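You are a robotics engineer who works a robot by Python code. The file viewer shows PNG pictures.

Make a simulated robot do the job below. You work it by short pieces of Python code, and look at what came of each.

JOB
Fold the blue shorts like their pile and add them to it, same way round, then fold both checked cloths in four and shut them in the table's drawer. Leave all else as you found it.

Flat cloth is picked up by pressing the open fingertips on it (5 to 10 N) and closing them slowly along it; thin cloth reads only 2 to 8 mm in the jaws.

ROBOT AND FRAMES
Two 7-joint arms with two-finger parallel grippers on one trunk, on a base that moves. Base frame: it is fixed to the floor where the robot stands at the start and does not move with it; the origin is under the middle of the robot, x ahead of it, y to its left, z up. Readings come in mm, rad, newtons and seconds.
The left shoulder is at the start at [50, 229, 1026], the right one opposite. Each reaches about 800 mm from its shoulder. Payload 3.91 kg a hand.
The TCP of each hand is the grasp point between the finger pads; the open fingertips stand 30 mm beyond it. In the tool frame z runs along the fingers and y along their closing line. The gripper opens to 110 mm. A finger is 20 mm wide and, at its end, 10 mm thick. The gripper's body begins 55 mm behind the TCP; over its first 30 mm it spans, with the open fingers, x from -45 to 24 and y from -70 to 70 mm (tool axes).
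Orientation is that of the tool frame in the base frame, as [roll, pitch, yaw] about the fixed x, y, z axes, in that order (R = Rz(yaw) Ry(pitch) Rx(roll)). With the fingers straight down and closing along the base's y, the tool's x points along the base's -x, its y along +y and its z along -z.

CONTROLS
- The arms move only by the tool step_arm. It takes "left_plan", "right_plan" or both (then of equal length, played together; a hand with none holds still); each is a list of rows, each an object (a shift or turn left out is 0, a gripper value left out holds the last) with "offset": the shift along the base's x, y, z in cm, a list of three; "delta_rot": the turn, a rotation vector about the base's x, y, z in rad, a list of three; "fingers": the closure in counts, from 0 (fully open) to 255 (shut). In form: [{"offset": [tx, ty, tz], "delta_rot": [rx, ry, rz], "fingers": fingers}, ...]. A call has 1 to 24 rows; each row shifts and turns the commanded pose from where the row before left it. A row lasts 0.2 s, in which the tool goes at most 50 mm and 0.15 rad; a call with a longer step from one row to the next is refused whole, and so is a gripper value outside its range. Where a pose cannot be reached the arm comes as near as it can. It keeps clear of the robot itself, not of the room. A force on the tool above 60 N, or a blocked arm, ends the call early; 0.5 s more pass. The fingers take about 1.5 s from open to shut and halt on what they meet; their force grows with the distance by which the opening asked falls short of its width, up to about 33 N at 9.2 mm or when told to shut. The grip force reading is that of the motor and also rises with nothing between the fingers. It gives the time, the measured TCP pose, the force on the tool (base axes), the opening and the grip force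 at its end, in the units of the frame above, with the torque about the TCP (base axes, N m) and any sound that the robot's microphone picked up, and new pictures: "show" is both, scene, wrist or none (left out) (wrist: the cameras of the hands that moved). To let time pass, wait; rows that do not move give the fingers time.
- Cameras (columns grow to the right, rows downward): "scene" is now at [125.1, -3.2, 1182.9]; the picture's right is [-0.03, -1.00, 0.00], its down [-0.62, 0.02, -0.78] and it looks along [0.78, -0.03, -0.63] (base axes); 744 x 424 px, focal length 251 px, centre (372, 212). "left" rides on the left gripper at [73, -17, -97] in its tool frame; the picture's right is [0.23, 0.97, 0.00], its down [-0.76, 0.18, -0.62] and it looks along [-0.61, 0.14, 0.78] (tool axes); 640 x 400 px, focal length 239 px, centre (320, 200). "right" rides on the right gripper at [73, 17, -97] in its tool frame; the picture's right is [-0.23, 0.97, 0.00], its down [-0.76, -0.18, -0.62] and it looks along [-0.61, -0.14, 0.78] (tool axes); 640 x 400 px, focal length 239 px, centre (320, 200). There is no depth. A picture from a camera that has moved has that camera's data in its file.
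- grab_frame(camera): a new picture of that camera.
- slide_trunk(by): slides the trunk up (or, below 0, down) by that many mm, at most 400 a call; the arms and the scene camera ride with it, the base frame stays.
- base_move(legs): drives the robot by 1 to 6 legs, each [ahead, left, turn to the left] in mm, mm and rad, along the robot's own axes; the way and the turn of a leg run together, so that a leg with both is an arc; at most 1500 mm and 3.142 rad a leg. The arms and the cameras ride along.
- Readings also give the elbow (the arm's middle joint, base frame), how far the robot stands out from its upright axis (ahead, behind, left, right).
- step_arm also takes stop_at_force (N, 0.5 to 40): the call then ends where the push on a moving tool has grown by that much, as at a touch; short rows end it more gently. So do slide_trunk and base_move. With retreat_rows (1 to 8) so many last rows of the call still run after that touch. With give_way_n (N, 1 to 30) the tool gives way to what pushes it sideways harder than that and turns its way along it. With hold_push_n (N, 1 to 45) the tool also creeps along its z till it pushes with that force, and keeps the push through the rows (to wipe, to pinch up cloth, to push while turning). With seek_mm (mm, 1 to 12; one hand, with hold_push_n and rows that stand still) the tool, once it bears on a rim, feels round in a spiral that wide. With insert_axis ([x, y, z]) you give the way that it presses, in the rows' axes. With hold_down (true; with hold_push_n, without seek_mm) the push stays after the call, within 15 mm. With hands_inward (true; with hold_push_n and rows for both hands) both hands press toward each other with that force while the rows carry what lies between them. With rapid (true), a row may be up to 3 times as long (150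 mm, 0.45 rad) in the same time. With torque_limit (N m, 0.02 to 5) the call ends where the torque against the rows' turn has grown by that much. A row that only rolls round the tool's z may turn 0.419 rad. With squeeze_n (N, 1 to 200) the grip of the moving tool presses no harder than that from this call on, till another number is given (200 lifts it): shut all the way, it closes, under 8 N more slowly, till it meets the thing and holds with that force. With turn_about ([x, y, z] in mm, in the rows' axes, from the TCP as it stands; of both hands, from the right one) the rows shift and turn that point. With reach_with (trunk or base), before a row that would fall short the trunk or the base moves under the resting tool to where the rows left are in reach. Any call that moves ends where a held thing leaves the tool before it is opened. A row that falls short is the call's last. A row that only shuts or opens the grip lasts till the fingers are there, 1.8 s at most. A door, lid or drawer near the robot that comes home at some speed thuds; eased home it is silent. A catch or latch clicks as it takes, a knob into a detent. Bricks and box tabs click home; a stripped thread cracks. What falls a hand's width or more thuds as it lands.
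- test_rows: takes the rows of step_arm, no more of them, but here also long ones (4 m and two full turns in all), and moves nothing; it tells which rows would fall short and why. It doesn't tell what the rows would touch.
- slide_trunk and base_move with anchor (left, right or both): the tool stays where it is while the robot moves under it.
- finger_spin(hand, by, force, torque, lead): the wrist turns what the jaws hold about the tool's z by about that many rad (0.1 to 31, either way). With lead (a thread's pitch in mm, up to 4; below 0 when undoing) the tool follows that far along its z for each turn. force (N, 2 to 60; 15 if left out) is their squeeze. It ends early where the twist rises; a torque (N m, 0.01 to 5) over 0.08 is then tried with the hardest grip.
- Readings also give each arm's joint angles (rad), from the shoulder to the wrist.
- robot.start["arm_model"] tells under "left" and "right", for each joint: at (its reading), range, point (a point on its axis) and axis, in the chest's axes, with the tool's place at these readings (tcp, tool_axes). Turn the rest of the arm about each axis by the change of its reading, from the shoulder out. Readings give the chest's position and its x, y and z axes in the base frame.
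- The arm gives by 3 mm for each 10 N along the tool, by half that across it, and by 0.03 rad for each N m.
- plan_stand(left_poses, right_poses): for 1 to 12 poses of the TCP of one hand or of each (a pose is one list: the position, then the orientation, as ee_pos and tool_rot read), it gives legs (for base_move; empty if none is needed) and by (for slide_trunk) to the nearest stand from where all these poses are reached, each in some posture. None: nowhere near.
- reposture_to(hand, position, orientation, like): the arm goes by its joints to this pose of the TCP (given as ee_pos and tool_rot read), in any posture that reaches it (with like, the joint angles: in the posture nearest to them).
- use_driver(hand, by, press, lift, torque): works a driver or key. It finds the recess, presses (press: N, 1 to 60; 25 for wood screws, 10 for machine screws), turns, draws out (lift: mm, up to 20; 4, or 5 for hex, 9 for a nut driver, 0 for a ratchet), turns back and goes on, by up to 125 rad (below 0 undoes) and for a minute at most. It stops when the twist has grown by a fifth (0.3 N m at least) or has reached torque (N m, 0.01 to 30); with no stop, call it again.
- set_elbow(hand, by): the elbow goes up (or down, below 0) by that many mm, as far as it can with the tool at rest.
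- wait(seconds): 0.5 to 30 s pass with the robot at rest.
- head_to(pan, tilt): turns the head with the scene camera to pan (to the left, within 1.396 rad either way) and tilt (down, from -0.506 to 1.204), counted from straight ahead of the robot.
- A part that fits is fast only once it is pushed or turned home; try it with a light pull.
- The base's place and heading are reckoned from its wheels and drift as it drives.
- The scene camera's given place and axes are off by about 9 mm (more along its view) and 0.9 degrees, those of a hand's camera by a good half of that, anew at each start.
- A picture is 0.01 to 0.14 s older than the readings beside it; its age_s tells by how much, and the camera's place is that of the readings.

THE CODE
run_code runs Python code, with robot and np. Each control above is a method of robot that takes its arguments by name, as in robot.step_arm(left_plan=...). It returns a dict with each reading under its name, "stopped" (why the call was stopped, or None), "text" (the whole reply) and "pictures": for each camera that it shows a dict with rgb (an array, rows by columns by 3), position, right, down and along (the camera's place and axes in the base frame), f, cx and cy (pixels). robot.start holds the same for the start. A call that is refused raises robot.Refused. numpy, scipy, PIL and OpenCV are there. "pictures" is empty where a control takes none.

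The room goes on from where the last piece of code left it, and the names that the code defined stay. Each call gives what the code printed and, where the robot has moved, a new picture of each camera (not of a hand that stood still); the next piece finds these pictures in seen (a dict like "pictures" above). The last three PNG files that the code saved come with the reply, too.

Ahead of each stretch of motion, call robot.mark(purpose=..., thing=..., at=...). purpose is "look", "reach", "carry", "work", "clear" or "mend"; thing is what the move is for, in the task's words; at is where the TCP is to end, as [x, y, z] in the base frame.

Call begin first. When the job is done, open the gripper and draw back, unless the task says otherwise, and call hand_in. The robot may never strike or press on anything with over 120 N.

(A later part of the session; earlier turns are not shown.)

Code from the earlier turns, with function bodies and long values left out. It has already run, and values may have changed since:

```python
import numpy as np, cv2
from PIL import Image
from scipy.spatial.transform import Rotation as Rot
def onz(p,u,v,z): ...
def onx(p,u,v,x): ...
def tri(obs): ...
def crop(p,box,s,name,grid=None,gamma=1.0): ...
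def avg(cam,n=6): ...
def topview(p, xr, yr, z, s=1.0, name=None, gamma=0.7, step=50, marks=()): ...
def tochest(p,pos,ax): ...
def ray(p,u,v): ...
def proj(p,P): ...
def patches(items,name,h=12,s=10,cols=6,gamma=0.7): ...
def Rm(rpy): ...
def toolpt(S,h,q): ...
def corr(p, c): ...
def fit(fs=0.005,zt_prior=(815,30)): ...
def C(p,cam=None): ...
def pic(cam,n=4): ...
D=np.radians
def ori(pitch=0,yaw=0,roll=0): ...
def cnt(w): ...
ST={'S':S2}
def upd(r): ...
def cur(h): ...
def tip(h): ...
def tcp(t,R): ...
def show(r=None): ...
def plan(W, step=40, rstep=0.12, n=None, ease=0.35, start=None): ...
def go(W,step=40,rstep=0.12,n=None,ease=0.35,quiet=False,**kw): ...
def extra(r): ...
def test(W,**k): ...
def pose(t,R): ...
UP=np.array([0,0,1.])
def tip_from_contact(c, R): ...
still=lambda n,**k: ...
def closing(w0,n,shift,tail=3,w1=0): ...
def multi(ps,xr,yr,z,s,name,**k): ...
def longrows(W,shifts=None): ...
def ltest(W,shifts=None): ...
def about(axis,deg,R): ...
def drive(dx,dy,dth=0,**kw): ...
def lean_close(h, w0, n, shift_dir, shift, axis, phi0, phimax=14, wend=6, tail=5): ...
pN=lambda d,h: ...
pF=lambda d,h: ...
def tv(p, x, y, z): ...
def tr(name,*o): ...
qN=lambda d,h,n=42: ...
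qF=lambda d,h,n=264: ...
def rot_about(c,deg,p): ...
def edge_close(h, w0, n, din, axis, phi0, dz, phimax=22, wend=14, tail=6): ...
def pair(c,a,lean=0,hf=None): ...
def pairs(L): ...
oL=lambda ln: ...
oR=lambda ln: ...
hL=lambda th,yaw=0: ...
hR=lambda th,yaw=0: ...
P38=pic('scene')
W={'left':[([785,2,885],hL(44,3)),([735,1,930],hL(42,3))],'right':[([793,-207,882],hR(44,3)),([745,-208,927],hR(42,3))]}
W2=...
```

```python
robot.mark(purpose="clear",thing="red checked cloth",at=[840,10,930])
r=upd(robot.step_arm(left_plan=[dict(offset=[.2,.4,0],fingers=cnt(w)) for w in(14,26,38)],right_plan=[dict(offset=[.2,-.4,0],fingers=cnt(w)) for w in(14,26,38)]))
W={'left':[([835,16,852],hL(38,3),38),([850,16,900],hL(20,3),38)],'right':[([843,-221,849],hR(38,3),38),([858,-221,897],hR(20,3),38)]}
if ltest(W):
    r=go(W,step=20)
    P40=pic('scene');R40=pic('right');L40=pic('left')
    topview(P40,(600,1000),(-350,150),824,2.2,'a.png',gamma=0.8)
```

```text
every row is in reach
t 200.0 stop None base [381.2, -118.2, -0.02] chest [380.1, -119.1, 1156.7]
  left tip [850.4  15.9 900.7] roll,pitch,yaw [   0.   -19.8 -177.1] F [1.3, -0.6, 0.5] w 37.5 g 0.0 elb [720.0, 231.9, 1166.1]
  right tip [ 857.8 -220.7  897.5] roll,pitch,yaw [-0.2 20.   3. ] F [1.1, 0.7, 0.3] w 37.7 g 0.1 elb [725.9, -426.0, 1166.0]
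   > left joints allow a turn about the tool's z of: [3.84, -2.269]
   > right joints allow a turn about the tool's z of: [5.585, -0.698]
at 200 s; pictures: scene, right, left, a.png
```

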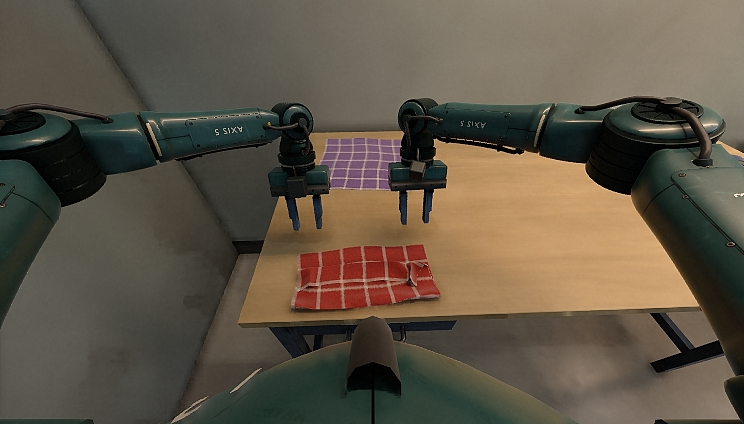

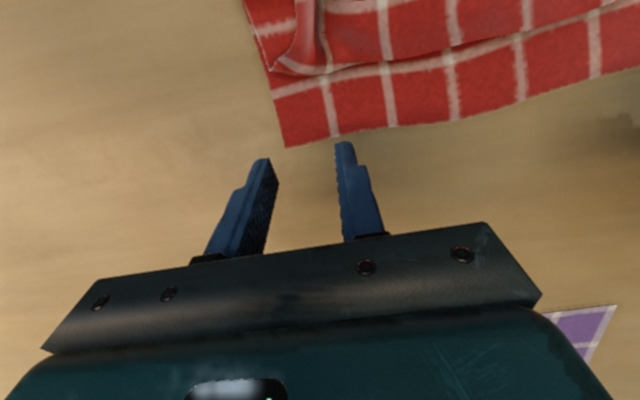

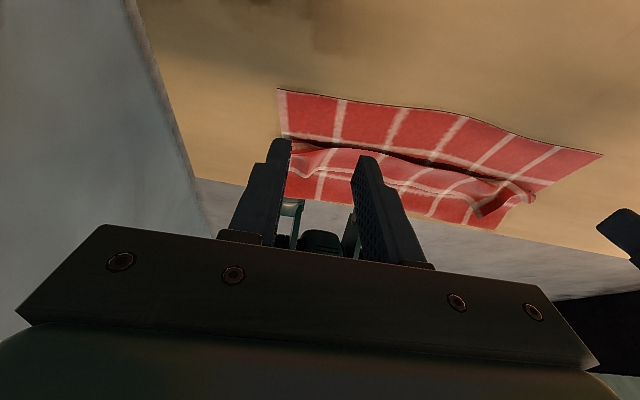

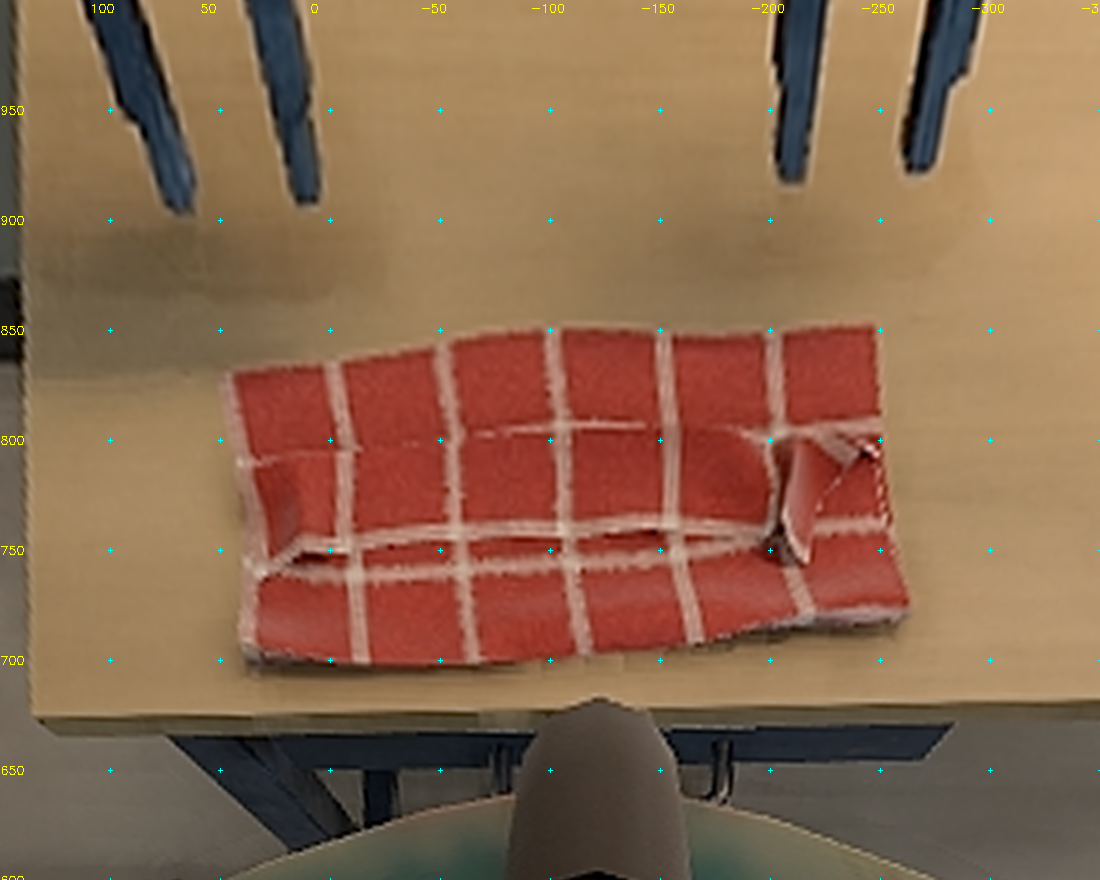

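```python
robot.mark(purpose="mend",thing="red checked cloth: brush the edge over",at=[850,-10,858])
W={'left':[([770,0,880],hL(6,3),60),([728,-12,850],hL(0,3),60),([728,-12,829],hL(0,3),60)],'right':[([778,-195,877],hR(6,3),62),([732,-177,847],hR(0,3),62),([732,-177,826],hR(0,3),62)]}
W2={'left':[([745,-11,827.5],hL(0,3)),([790,-9,827.5],hL(0,3))],'right':[([750,-176,824.5],hR(0,3)),([798,-174,824.5],hR(0,3))]}
if ltest({h:W[h]+W2[h] for h in W}):
    r=go(W,step=22,quiet=True)
    r=go(W2,step=14,ease=0.2)
    P41=pic('scene')
    topview(P41,(600,1000),(-350,150),824,2.2,'a.png',gamma=0.8)
```

```text
every row is in reach
   > left joints allow a turn about the tool's z of: [4.538, -1.396]
   > right joints allow a turn about the tool's z of: [4.712, -1.396]
t 204.2 stop None base [381.2, -118.2, -0.02] chest [379.5, -119.7, 1154.9]
  left tip [789.7  -9.3 828.4] roll,pitch,yaw [   0.1    0.  -176.9] F [0.1, 0.0, 0.7] w 58.9 g 0.1 elb [705.0, 259.9, 1151.2]
  right tip [ 797.3 -173.6  824.1] roll,pitch,yaw [0.1 0.2 3.3] F [0.2, 0.6, 0.5] w 60.5 g 0.1 elb [720.9, -443.1, 1152.9]
   > left joints allow a turn about the tool's z of: [4.363, -1.571]
   > right joints allow a turn about the tool's z of: [4.887, -1.047]
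at 204 s; pictures: scene, right, left, a.png
```

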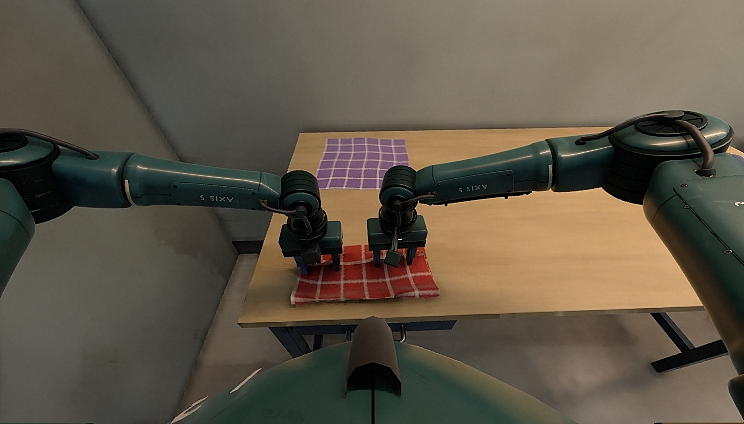

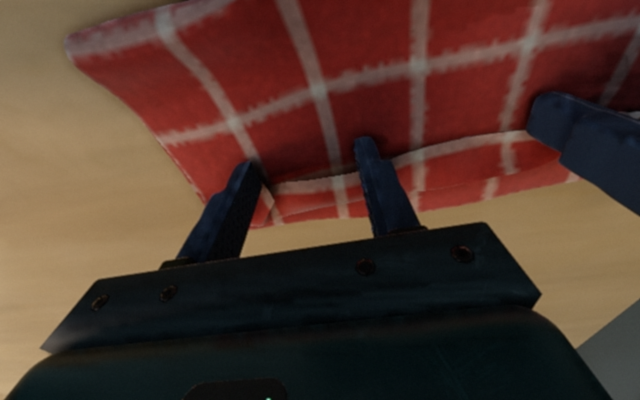

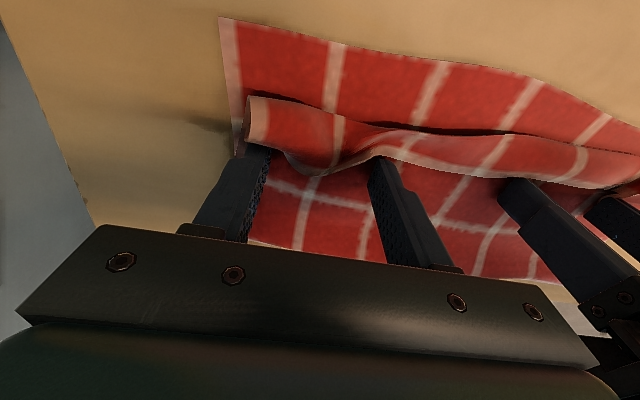

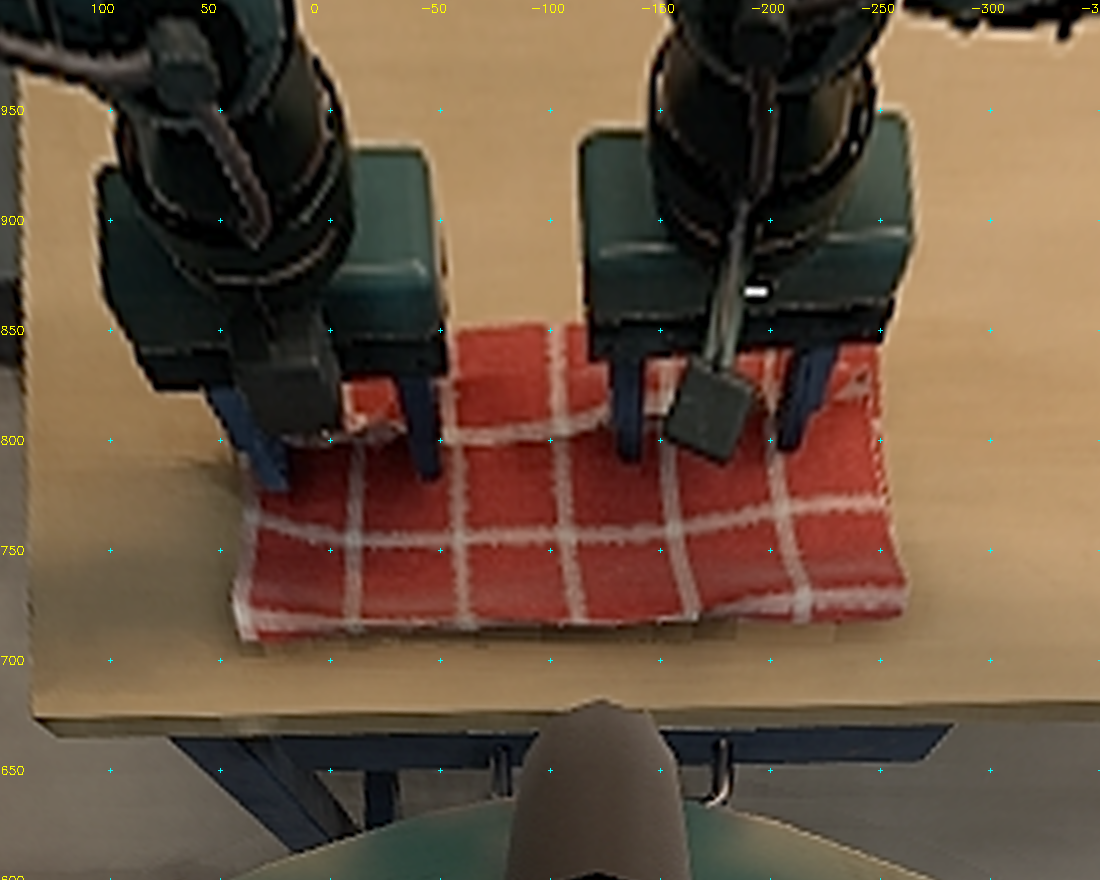

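```python
W={'left':[([815,-8,840],hL(0,3)),([850,-7,842],hL(0,3)),([880,-6,840],hL(0,3)),([895,-10,870],hL(0,3))],'right':[([823,-173,837],hR(0,3)),([860,-172,839],hR(0,3)),([895,-172,837],hR(0,3)),([905,-185,867],hR(0,3))]}
r=go(W,step=16,ease=0.2)
P42=pic('scene');L42=pic('left')
topview(P42,(600,1000),(-350,150),824,2.2,'a.png',gamma=0.8)
```

```text
t 206.6 stop None base [381.2, -118.2, -0.02] chest [379.8, -119.4, 1156.7]
  left tip [895.9  -9.5 869.2] roll,pitch,yaw [   0.1    0.1 -176.9] F [0.4, -0.3, 0.4] w 58.9 g 0.0 elb [722.1, 225.1, 1164.2]
  right tip [ 906.  -184.8  867.4] roll,pitch,yaw [ 0.1 -0.5  2.9] F [0.6, 0.8, -0.1] w 60.5 g 0.1 elb [727.9, -418.0, 1160.9]
   > left joints allow a turn about the tool's z of: [4.014, -1.92]
   > right joints allow a turn about the tool's z of: [5.236, -0.698]
at 207 s; pictures: scene, right, left, a.png
```

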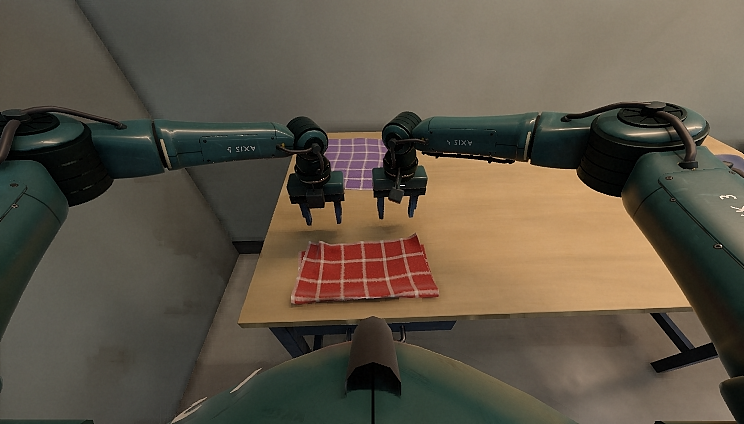

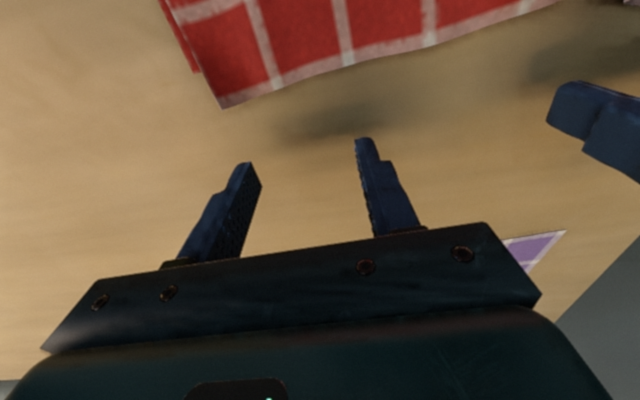

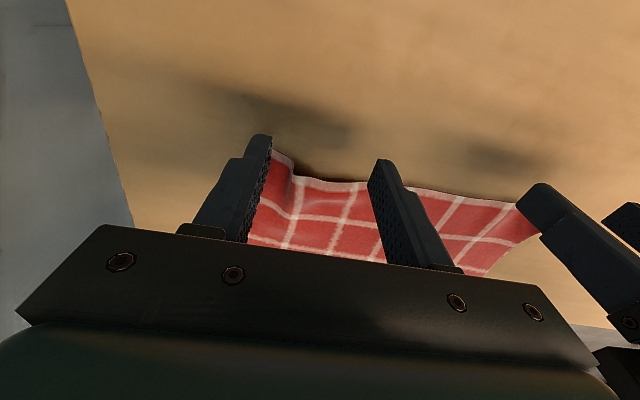

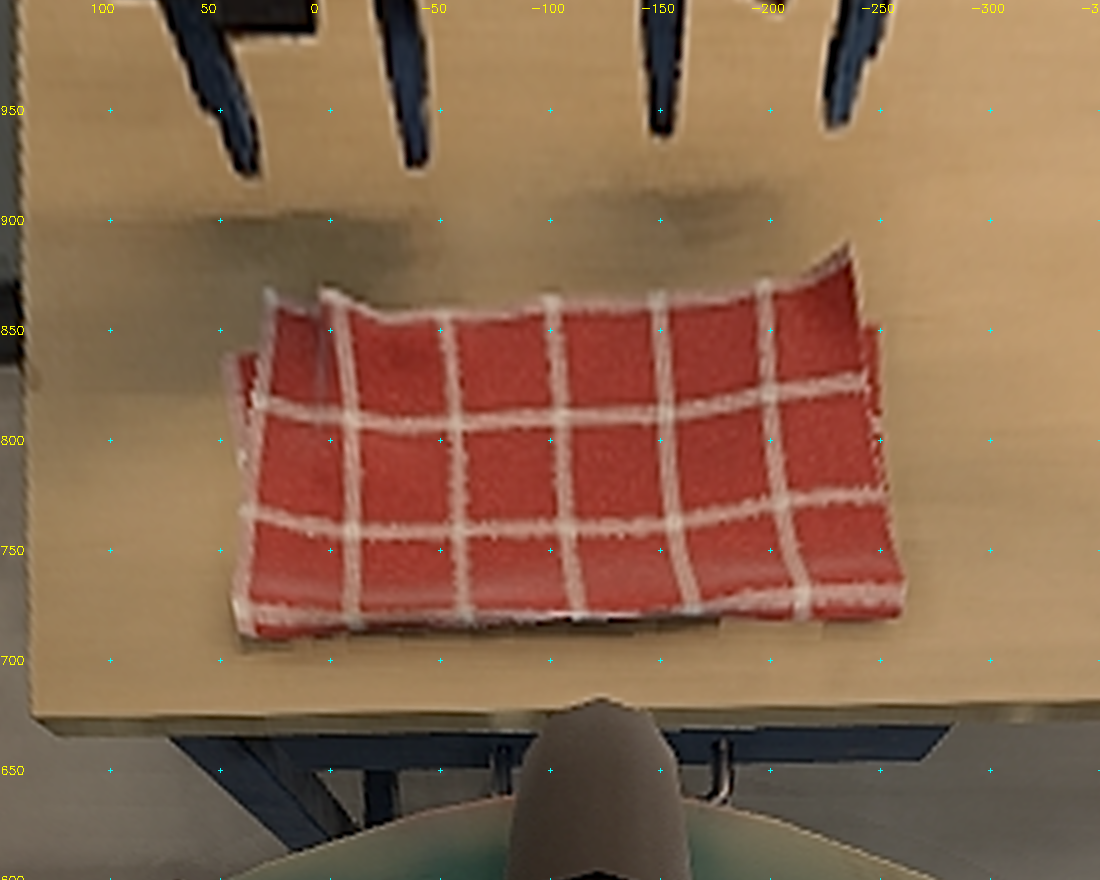

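```python
EX=[1,0,0]
def oN(roll,yaw=3): return about([np.cos(D(yaw)),np.sin(D(yaw)),0],roll,hR(-14,yaw))
def oF(roll,yaw=3): return about([np.cos(D(yaw)),np.sin(D(yaw)),0],roll,hL(14,yaw))
gN=np.array([742,-246,0.]); gF=np.array([832,-237,0.])
W={'right':[([800,-260,880],oN(0)),(gN+UP*860,oN(3.3)),(gN+UP*823,oN(3.3)),([740,-195,895],oN(-15)),([740,-45,895],oN(-15)),([735,13,838],oN(-46))],
   'left':[([870,-130,890],oF(0)),(gF+UP*863,oF(3.3)),(gF+UP*826,oF(3.3)),([828,-188,898],oF(-15)),([828,-38,898],oF(-15)),([820,17,841],oF(-46))]}
ltest(W,[(0,0)]*4+[(0,150)]*2)
W={'right':[([800,-265,880],oN(0),34),(gN+UP*858,oN(3.3),34)],'left':[([880,-130,890],oF(0),34),(gF+UP*861,oF(3.3),34)]}
robot.mark(purpose="reach",thing="red checked cloth, right end",at=[832,-237,856])
if ltest(W):
    r=go(W,step=30)
    L43=pic('left');R43=pic('right'); S43=r
    a=topview(L43,(690,890),(-310,-170),822,4,None,gamma=0.7,step=20,marks=[gN,gF]);b=topview(R43,(690,890),(-310,-170),822,4,None,gamma=0.7,step=20,marks=[gN,gF])
    Image.fromarray(np.hstack([a,b])).save('a.png')
```

```text
every row is in reach
every row is in reach
t 209.3 stop None base [381.2, -118.2, -0.02] chest [379.7, -119.4, 1156.3]
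  left tip [ 831.2 -237.2  861.3] roll,pitch,yaw [  -3.6  -13.9 -176.2] F [0.6, -0.5, 0.7] w 34.5 g 0.0 elb [724.9, 0.9, 1129.0]
  right tip [ 741.1 -245.9  857.6] roll,pitch,yaw [  3.5 -13.9   1.9] F [0.2, 0.6, 0.2] w 33.6 g 0.0 elb [668.2, -542.0, 1176.1]
   > left joints allow a turn about the tool's z of: [4.014, -1.92]
   > right joints allow a turn about the tool's z of: [5.061, -1.745]
at 209 s; pictures: scene, right, left, a.png
```

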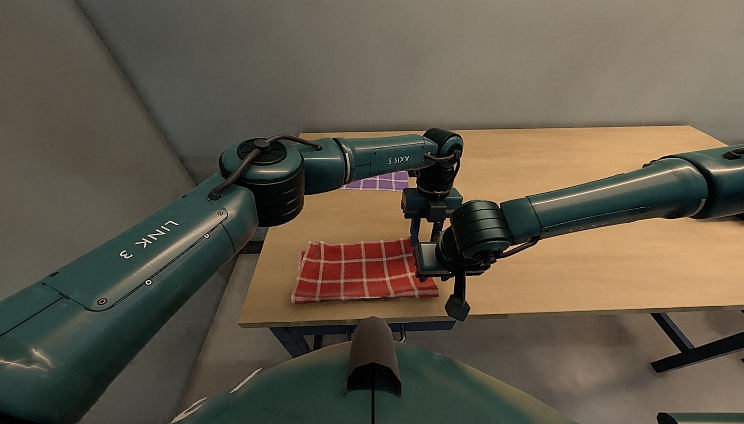

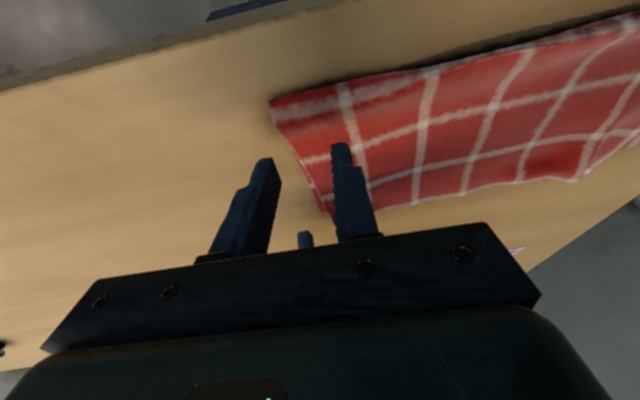

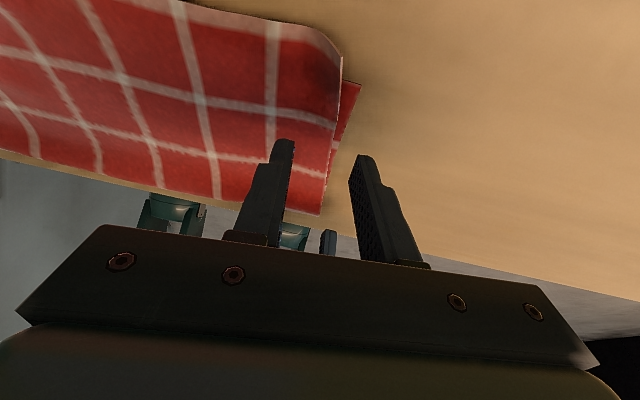

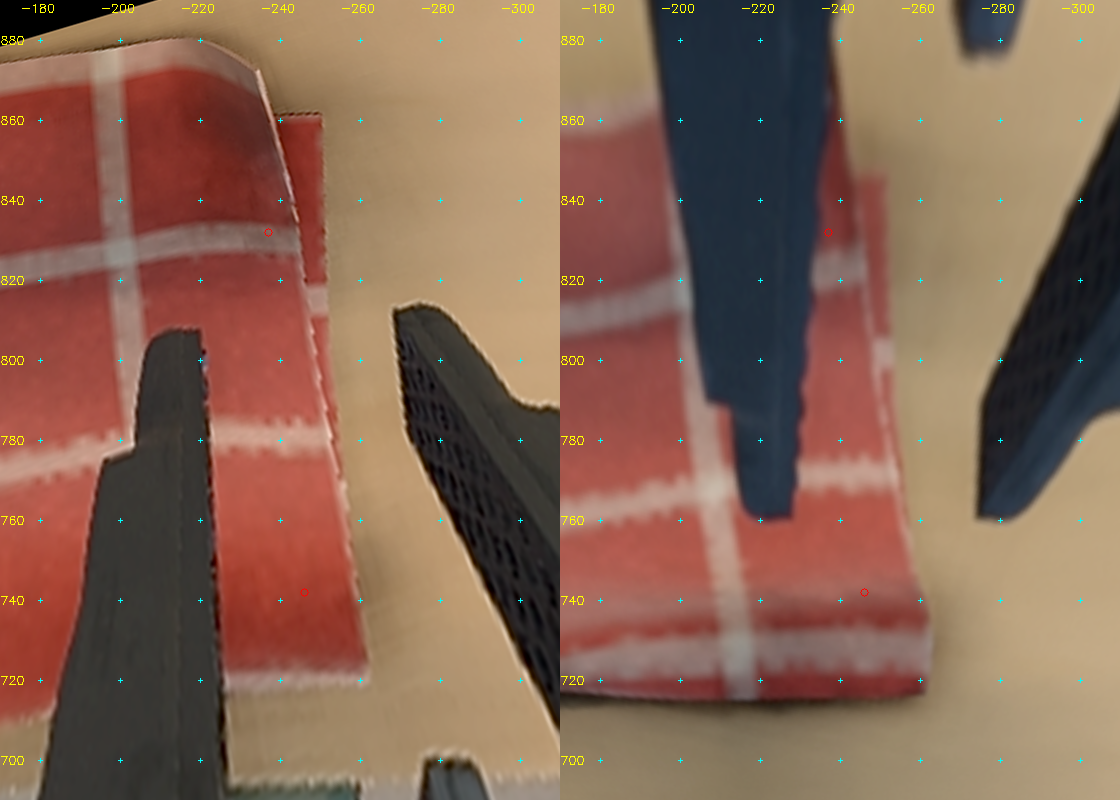

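```python
gN=np.array([742,-248,0.]); gF=np.array([833,-237.5,0.])
r=go({'right':[(gN+UP*828,oN(3.3))],'left':[(gF+UP*830,oF(3.3))]},step=14,quiet=True); T0={h:(np.array(r[h+'_ft_torque']),np.array(r[h+'_contact_force'])) for h in('left','right')}
r=upd(robot.step_arm(left_plan=still(7),right_plan=still(7),hold_push_n=8,insert_axis=[0,0,-1])); show()
def bearing(r,T0,din=(0,1,0)):
    for h in T0:
        dT=(np.array(r[h+'_ft_torque'])-T0[h][0])*1000; F=np.array(r[h+'_contact_force'])-T0[h][1]; z=cur(h)[1][:,2]*30
        dT=dT-np.cross(z,F)   # about the tip centre
        print(h,'centre of push from tip centre x,y: %.0f %.0f'%(-dT[1]/F[2],dT[0]/F[2]),F)
bearing(r,T0)
```

```text
> left joints allow a turn about the tool's z of: [4.014, -1.92]
   > right joints allow a turn about the tool's z of: [5.411, -1.745]
t 212.6 stop None base [381.2, -118.2, -0.02] chest [379.0, -119.4, 1156.2]
  left tip [ 833.8 -237.2  825. ] roll,pitch,yaw [  -3.5  -13.8 -176.3] F [0.3, 0.7, 8.3] w 34.5 g 0.1 elb [718.0, -9.0, 1107.9]
  right tip [ 742.3 -247.5  822.6] roll,pitch,yaw [  3.2 -14.1   2.5] F [0.2, -1.2, 7.1] w 33.4 g 0.2 elb [672.1, -537.9, 1155.1]
left centre of push from tip centre x,y: 15 -1 [-0.3  1.   8. ]
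right centre of push from tip centre x,y: -11 16 [-0.1 -1.9  7. ]
at 213 s; pictures: scene, right, left
```

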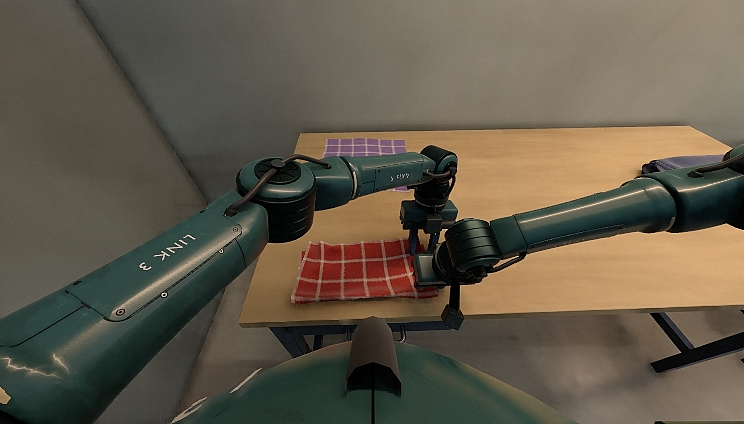

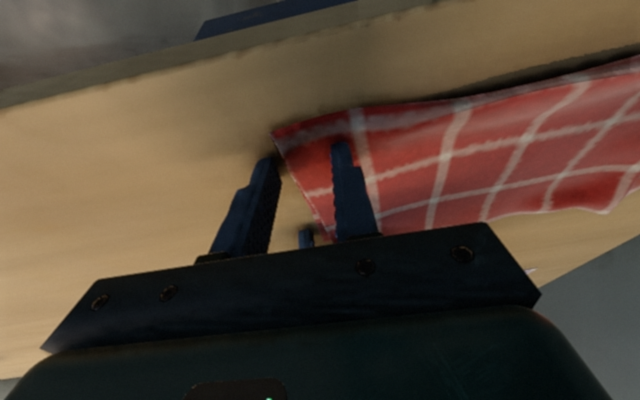

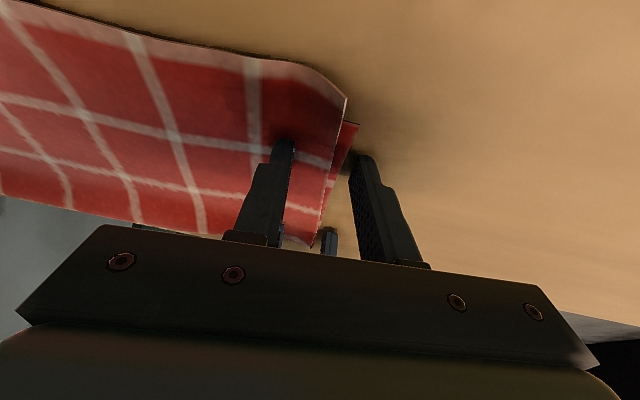

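```python
def edge_close2(h,ws,din,axis,phi0,dz,phimax=12,wend=4,tail=5):
    p,R=cur(h); t0=p+30*R[:,2]; din=np.array(din,float); w0=ST['S'][h+'_width']
    yh=lambda phi:Rot.from_rotvec(np.array(axis)*D(phi)).apply(din)
    inner=t0+yh(phi0)*w0/2; rows=[]; pp,Rp=p,R; wp=w0
    for w in list(ws)+[0]:
        wl=max(wend,0.3*w+0.7*wp); wp=w
        phi=max(phi0,min(phimax,np.degrees(np.arcsin(dz/(wl+10)))))
        Rn=about(axis,phi-phi0,R); pn=tcp(inner-yh(phi)*wl/2,Rn)
        rows.append(dict(offset=[float(x) for x in (pn-pp)/10],delta_rot=[float(x) for x in Rot.from_matrix(Rn@Rp.T).as_rotvec()],fingers=cnt(w))); pp,Rp=pn,Rn
    return rows+still(tail,fingers=255)
ax=np.array([np.cos(D(3)),np.sin(D(3)),0]); din=np.array([-ax[1],ax[0],0]); ws=[30,26,22,18,14,10,0]
r=upd(robot.step_arm(left_plan=edge_close2('left',ws,din,ax,3.3,2.5),right_plan=edge_close2('right',ws,din,ax,3.3,3.5),hold_push_n=8,insert_axis=[0,0,-1])); show()
L44=pic('left');R44=pic('right')
crop(L44,(230,60,430,230),4,'a.png',None,0.6);crop(R44,(200,80,400,230),4,'b.png',None,0.6)
```

```text
t 215.5 stop None base [381.2, -118.2, -0.02] chest [379.1, -119.6, 1156.1]
  left tip [ 831.1 -223.9  825.8] roll,pitch,yaw [ -10.3  -13.7 -174.6] F [-0.3, -2.2, 6.3] w 3.0 g 10.3 elb [711.1, -25.1, 1108.0]
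  right tip [ 742.9 -233.6  823.8] roll,pitch,yaw [ 12.1 -14.    0.3] F [1.5, -1.5, 8.9] w 2.5 g 33.2 elb [656.8, -555.9, 1146.1]
at 216 s; pictures: scene, right, left, a.png, b.png
```

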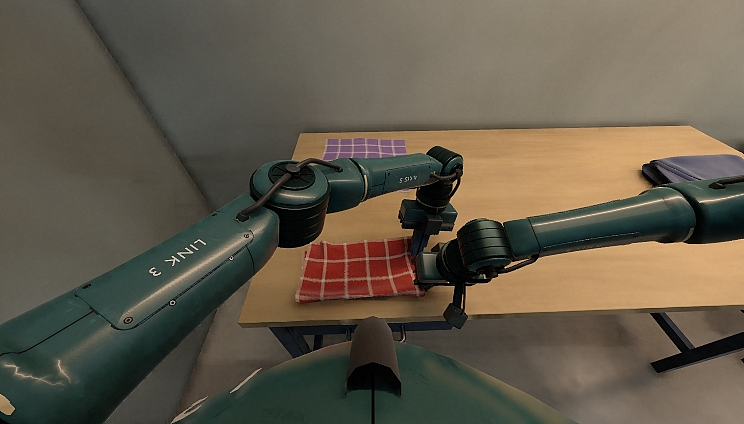

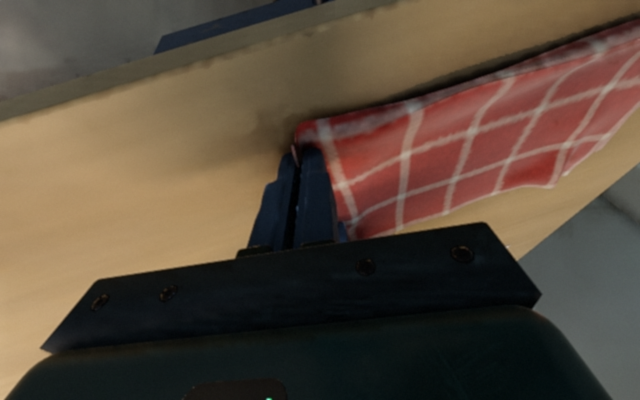

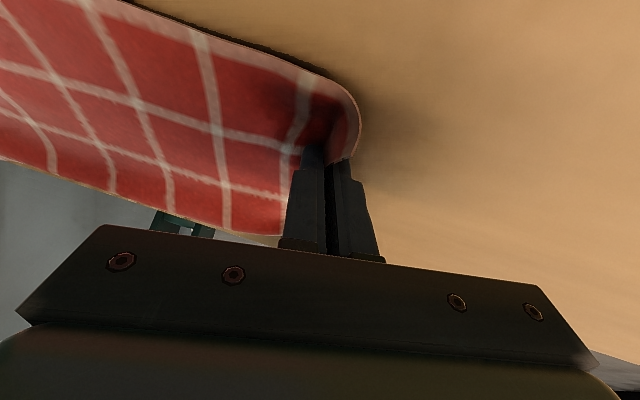

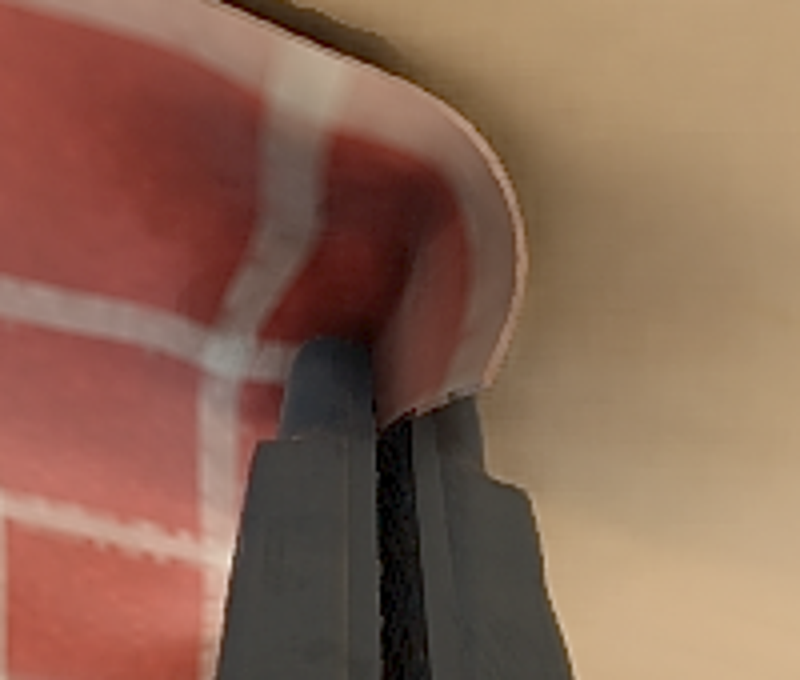

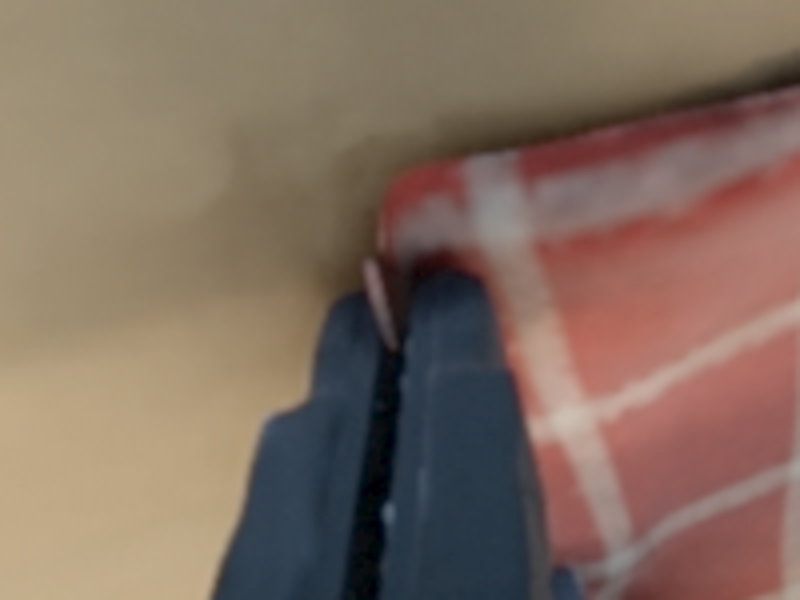

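```python
robot.mark(purpose="work",thing="red checked cloth: second fold",at=[820,30,860])
W={'right':[([742,-228,858],oN(4)),([741,-192,898],oN(-15))],'left':[([830,-219,861],oF(4)),([828,-184,901],oF(-15))]}
r=go(W,step=16,rstep=0.09)
P45=pic('scene');L45=pic('left');R45=pic('right')
crop(L45,(200,0,480,240),4,'a.png',None,0.6);crop(R45,(180,20,460,240),4,'b.png',None,0.6)
topview(P45,(600,1000),(-350,150),824,2.2,'c.png',gamma=0.8)
```

```text
t 217.6 stop None base [381.2, -118.2, -0.02] chest [379.7, -119.8, 1156.3]
  left tip [ 828.9 -183.   897.3] roll,pitch,yaw [ 15.1 -13.7 179.2] F [-1.9, -0.7, 1.2] w 2.8 g 9.3 elb [743.0, 140.0, 1137.1]
  right tip [ 740.5 -192.1  894.5] roll,pitch,yaw [-15.2 -13.2   6.8] F [1.9, 1.0, 0.3] w 2.3 g 33.2 elb [723.9, -419.9, 1204.1]
   > left joints allow a turn about the tool's z of: [4.014, -1.92]
   > right joints allow a turn about the tool's z of: [4.538, -1.571]
at 218 s; pictures: scene, right, left, a.png, b.png, c.png
```

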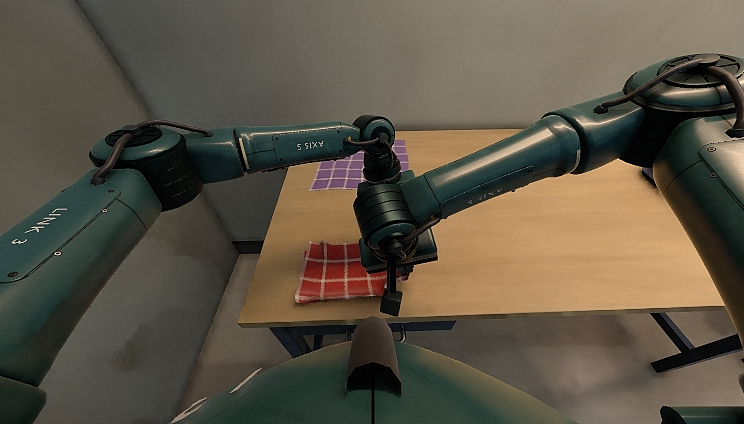

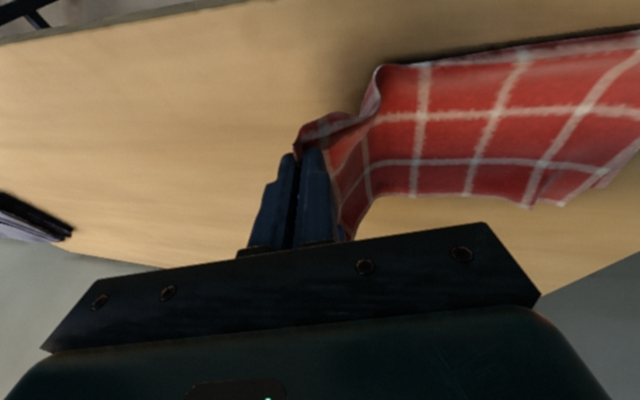

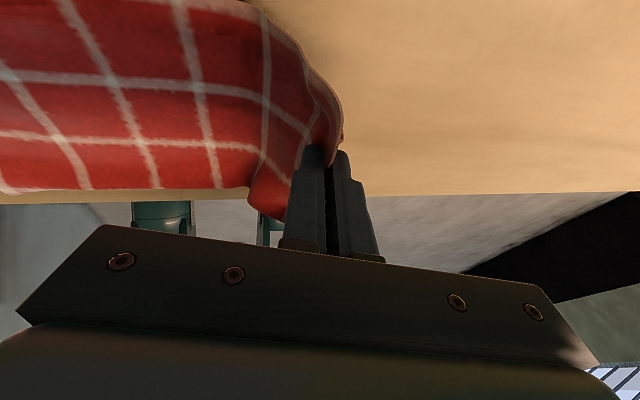

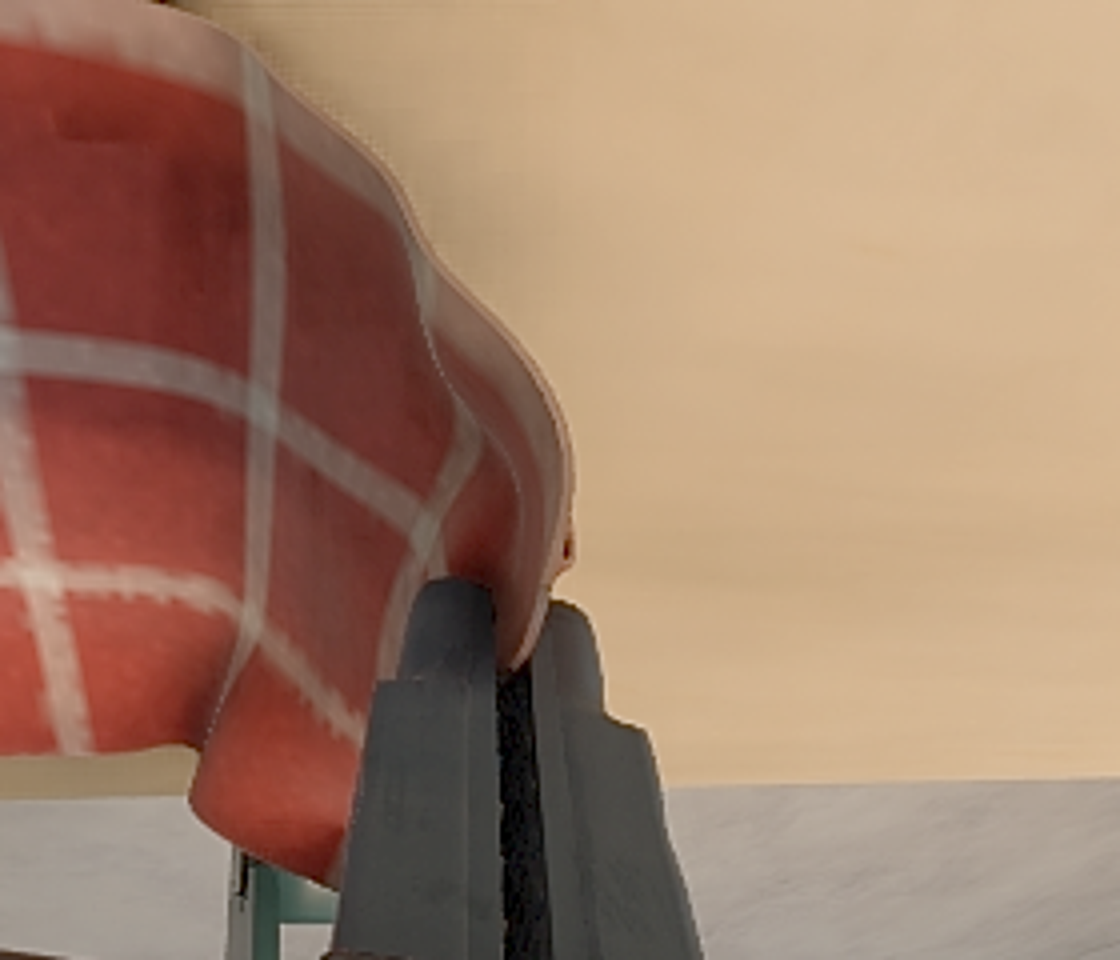

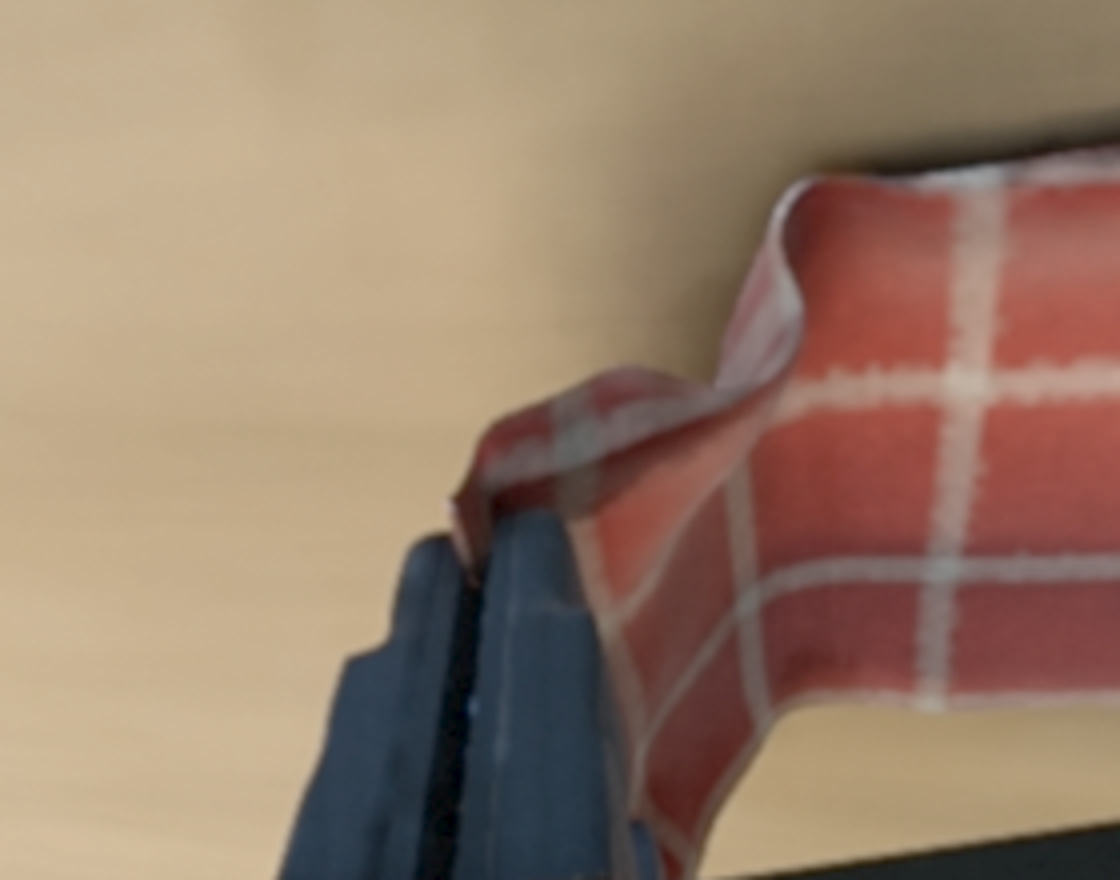

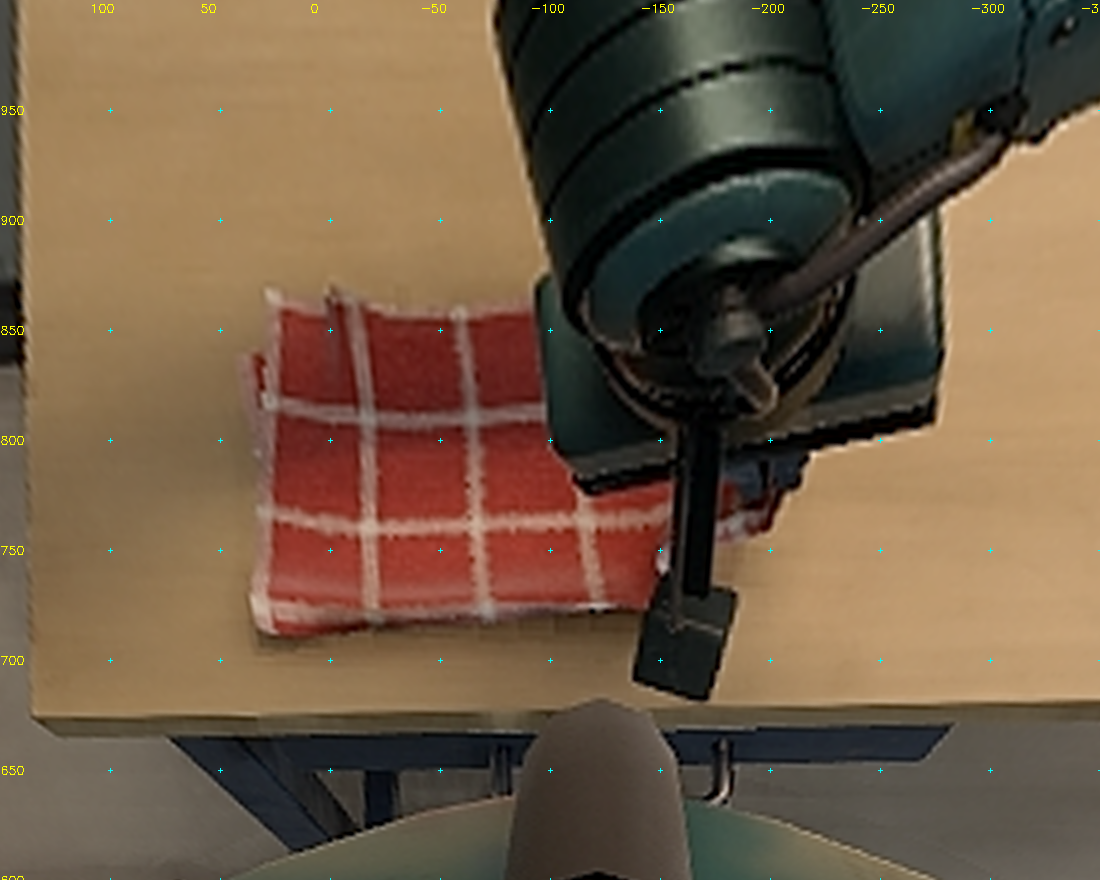

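```python
drive(-5,145)
W={'right':[([736,-8,873],oN(-35)),([735,11,838],oN(-47))],'left':[([821,-2,876],oF(-35)),([820,16,841],oF(-47))]}
if ltest(W):
    r=go(W,step=16,rstep=0.09)
    P46=pic('scene');L46=pic('left');R46=pic('right')
    topview(P46,(650,950),(-200,150),826,3,'a.png',gamma=0.8)
```

```text
t 219.8 stop None base [374.9, 27.9, -0.02] chest [373.8, 25.6, 1156.3]
  left tip [823.1 -36.3 896.7] roll,pitch,yaw [ 15.1 -13.7 179.3] F [-1.5, -0.8, 1.1] w 2.8 g 9.3 elb [736.9, 285.9, 1136.0]
  right tip [734.4 -45.8 894.3] roll,pitch,yaw [-15.1 -13.2   6.9] F [2.0, 1.1, 0.2] w 2.3 g 32.8 elb [718.1, -274.0, 1204.0]
every row is in reach
t 221.9 stop None base [375.0, 28.2, -0.02] chest [373.9, 26.1, 1156.3]
  left tip [820.   16.6 841.5] roll,pitch,yaw [ 47.8  -9.6 172.6] F [-0.5, -0.9, 1.2] w 2.8 g 9.3 elb [676.0, 402.0, 1042.0]
  right tip [734.9  11.7 838.4] roll,pitch,yaw [-47.5  -9.5  13.3] F [1.1, 0.6, 1.1] w 2.3 g 33.3 elb [708.0, -88.0, 1144.9]
   > left joints allow a turn about the tool's z of: [3.665, -3.316]
   > right joints allow a turn about the tool's z of: [4.538, -1.396]
at 223 s; pictures: scene, right, left, a.png
```

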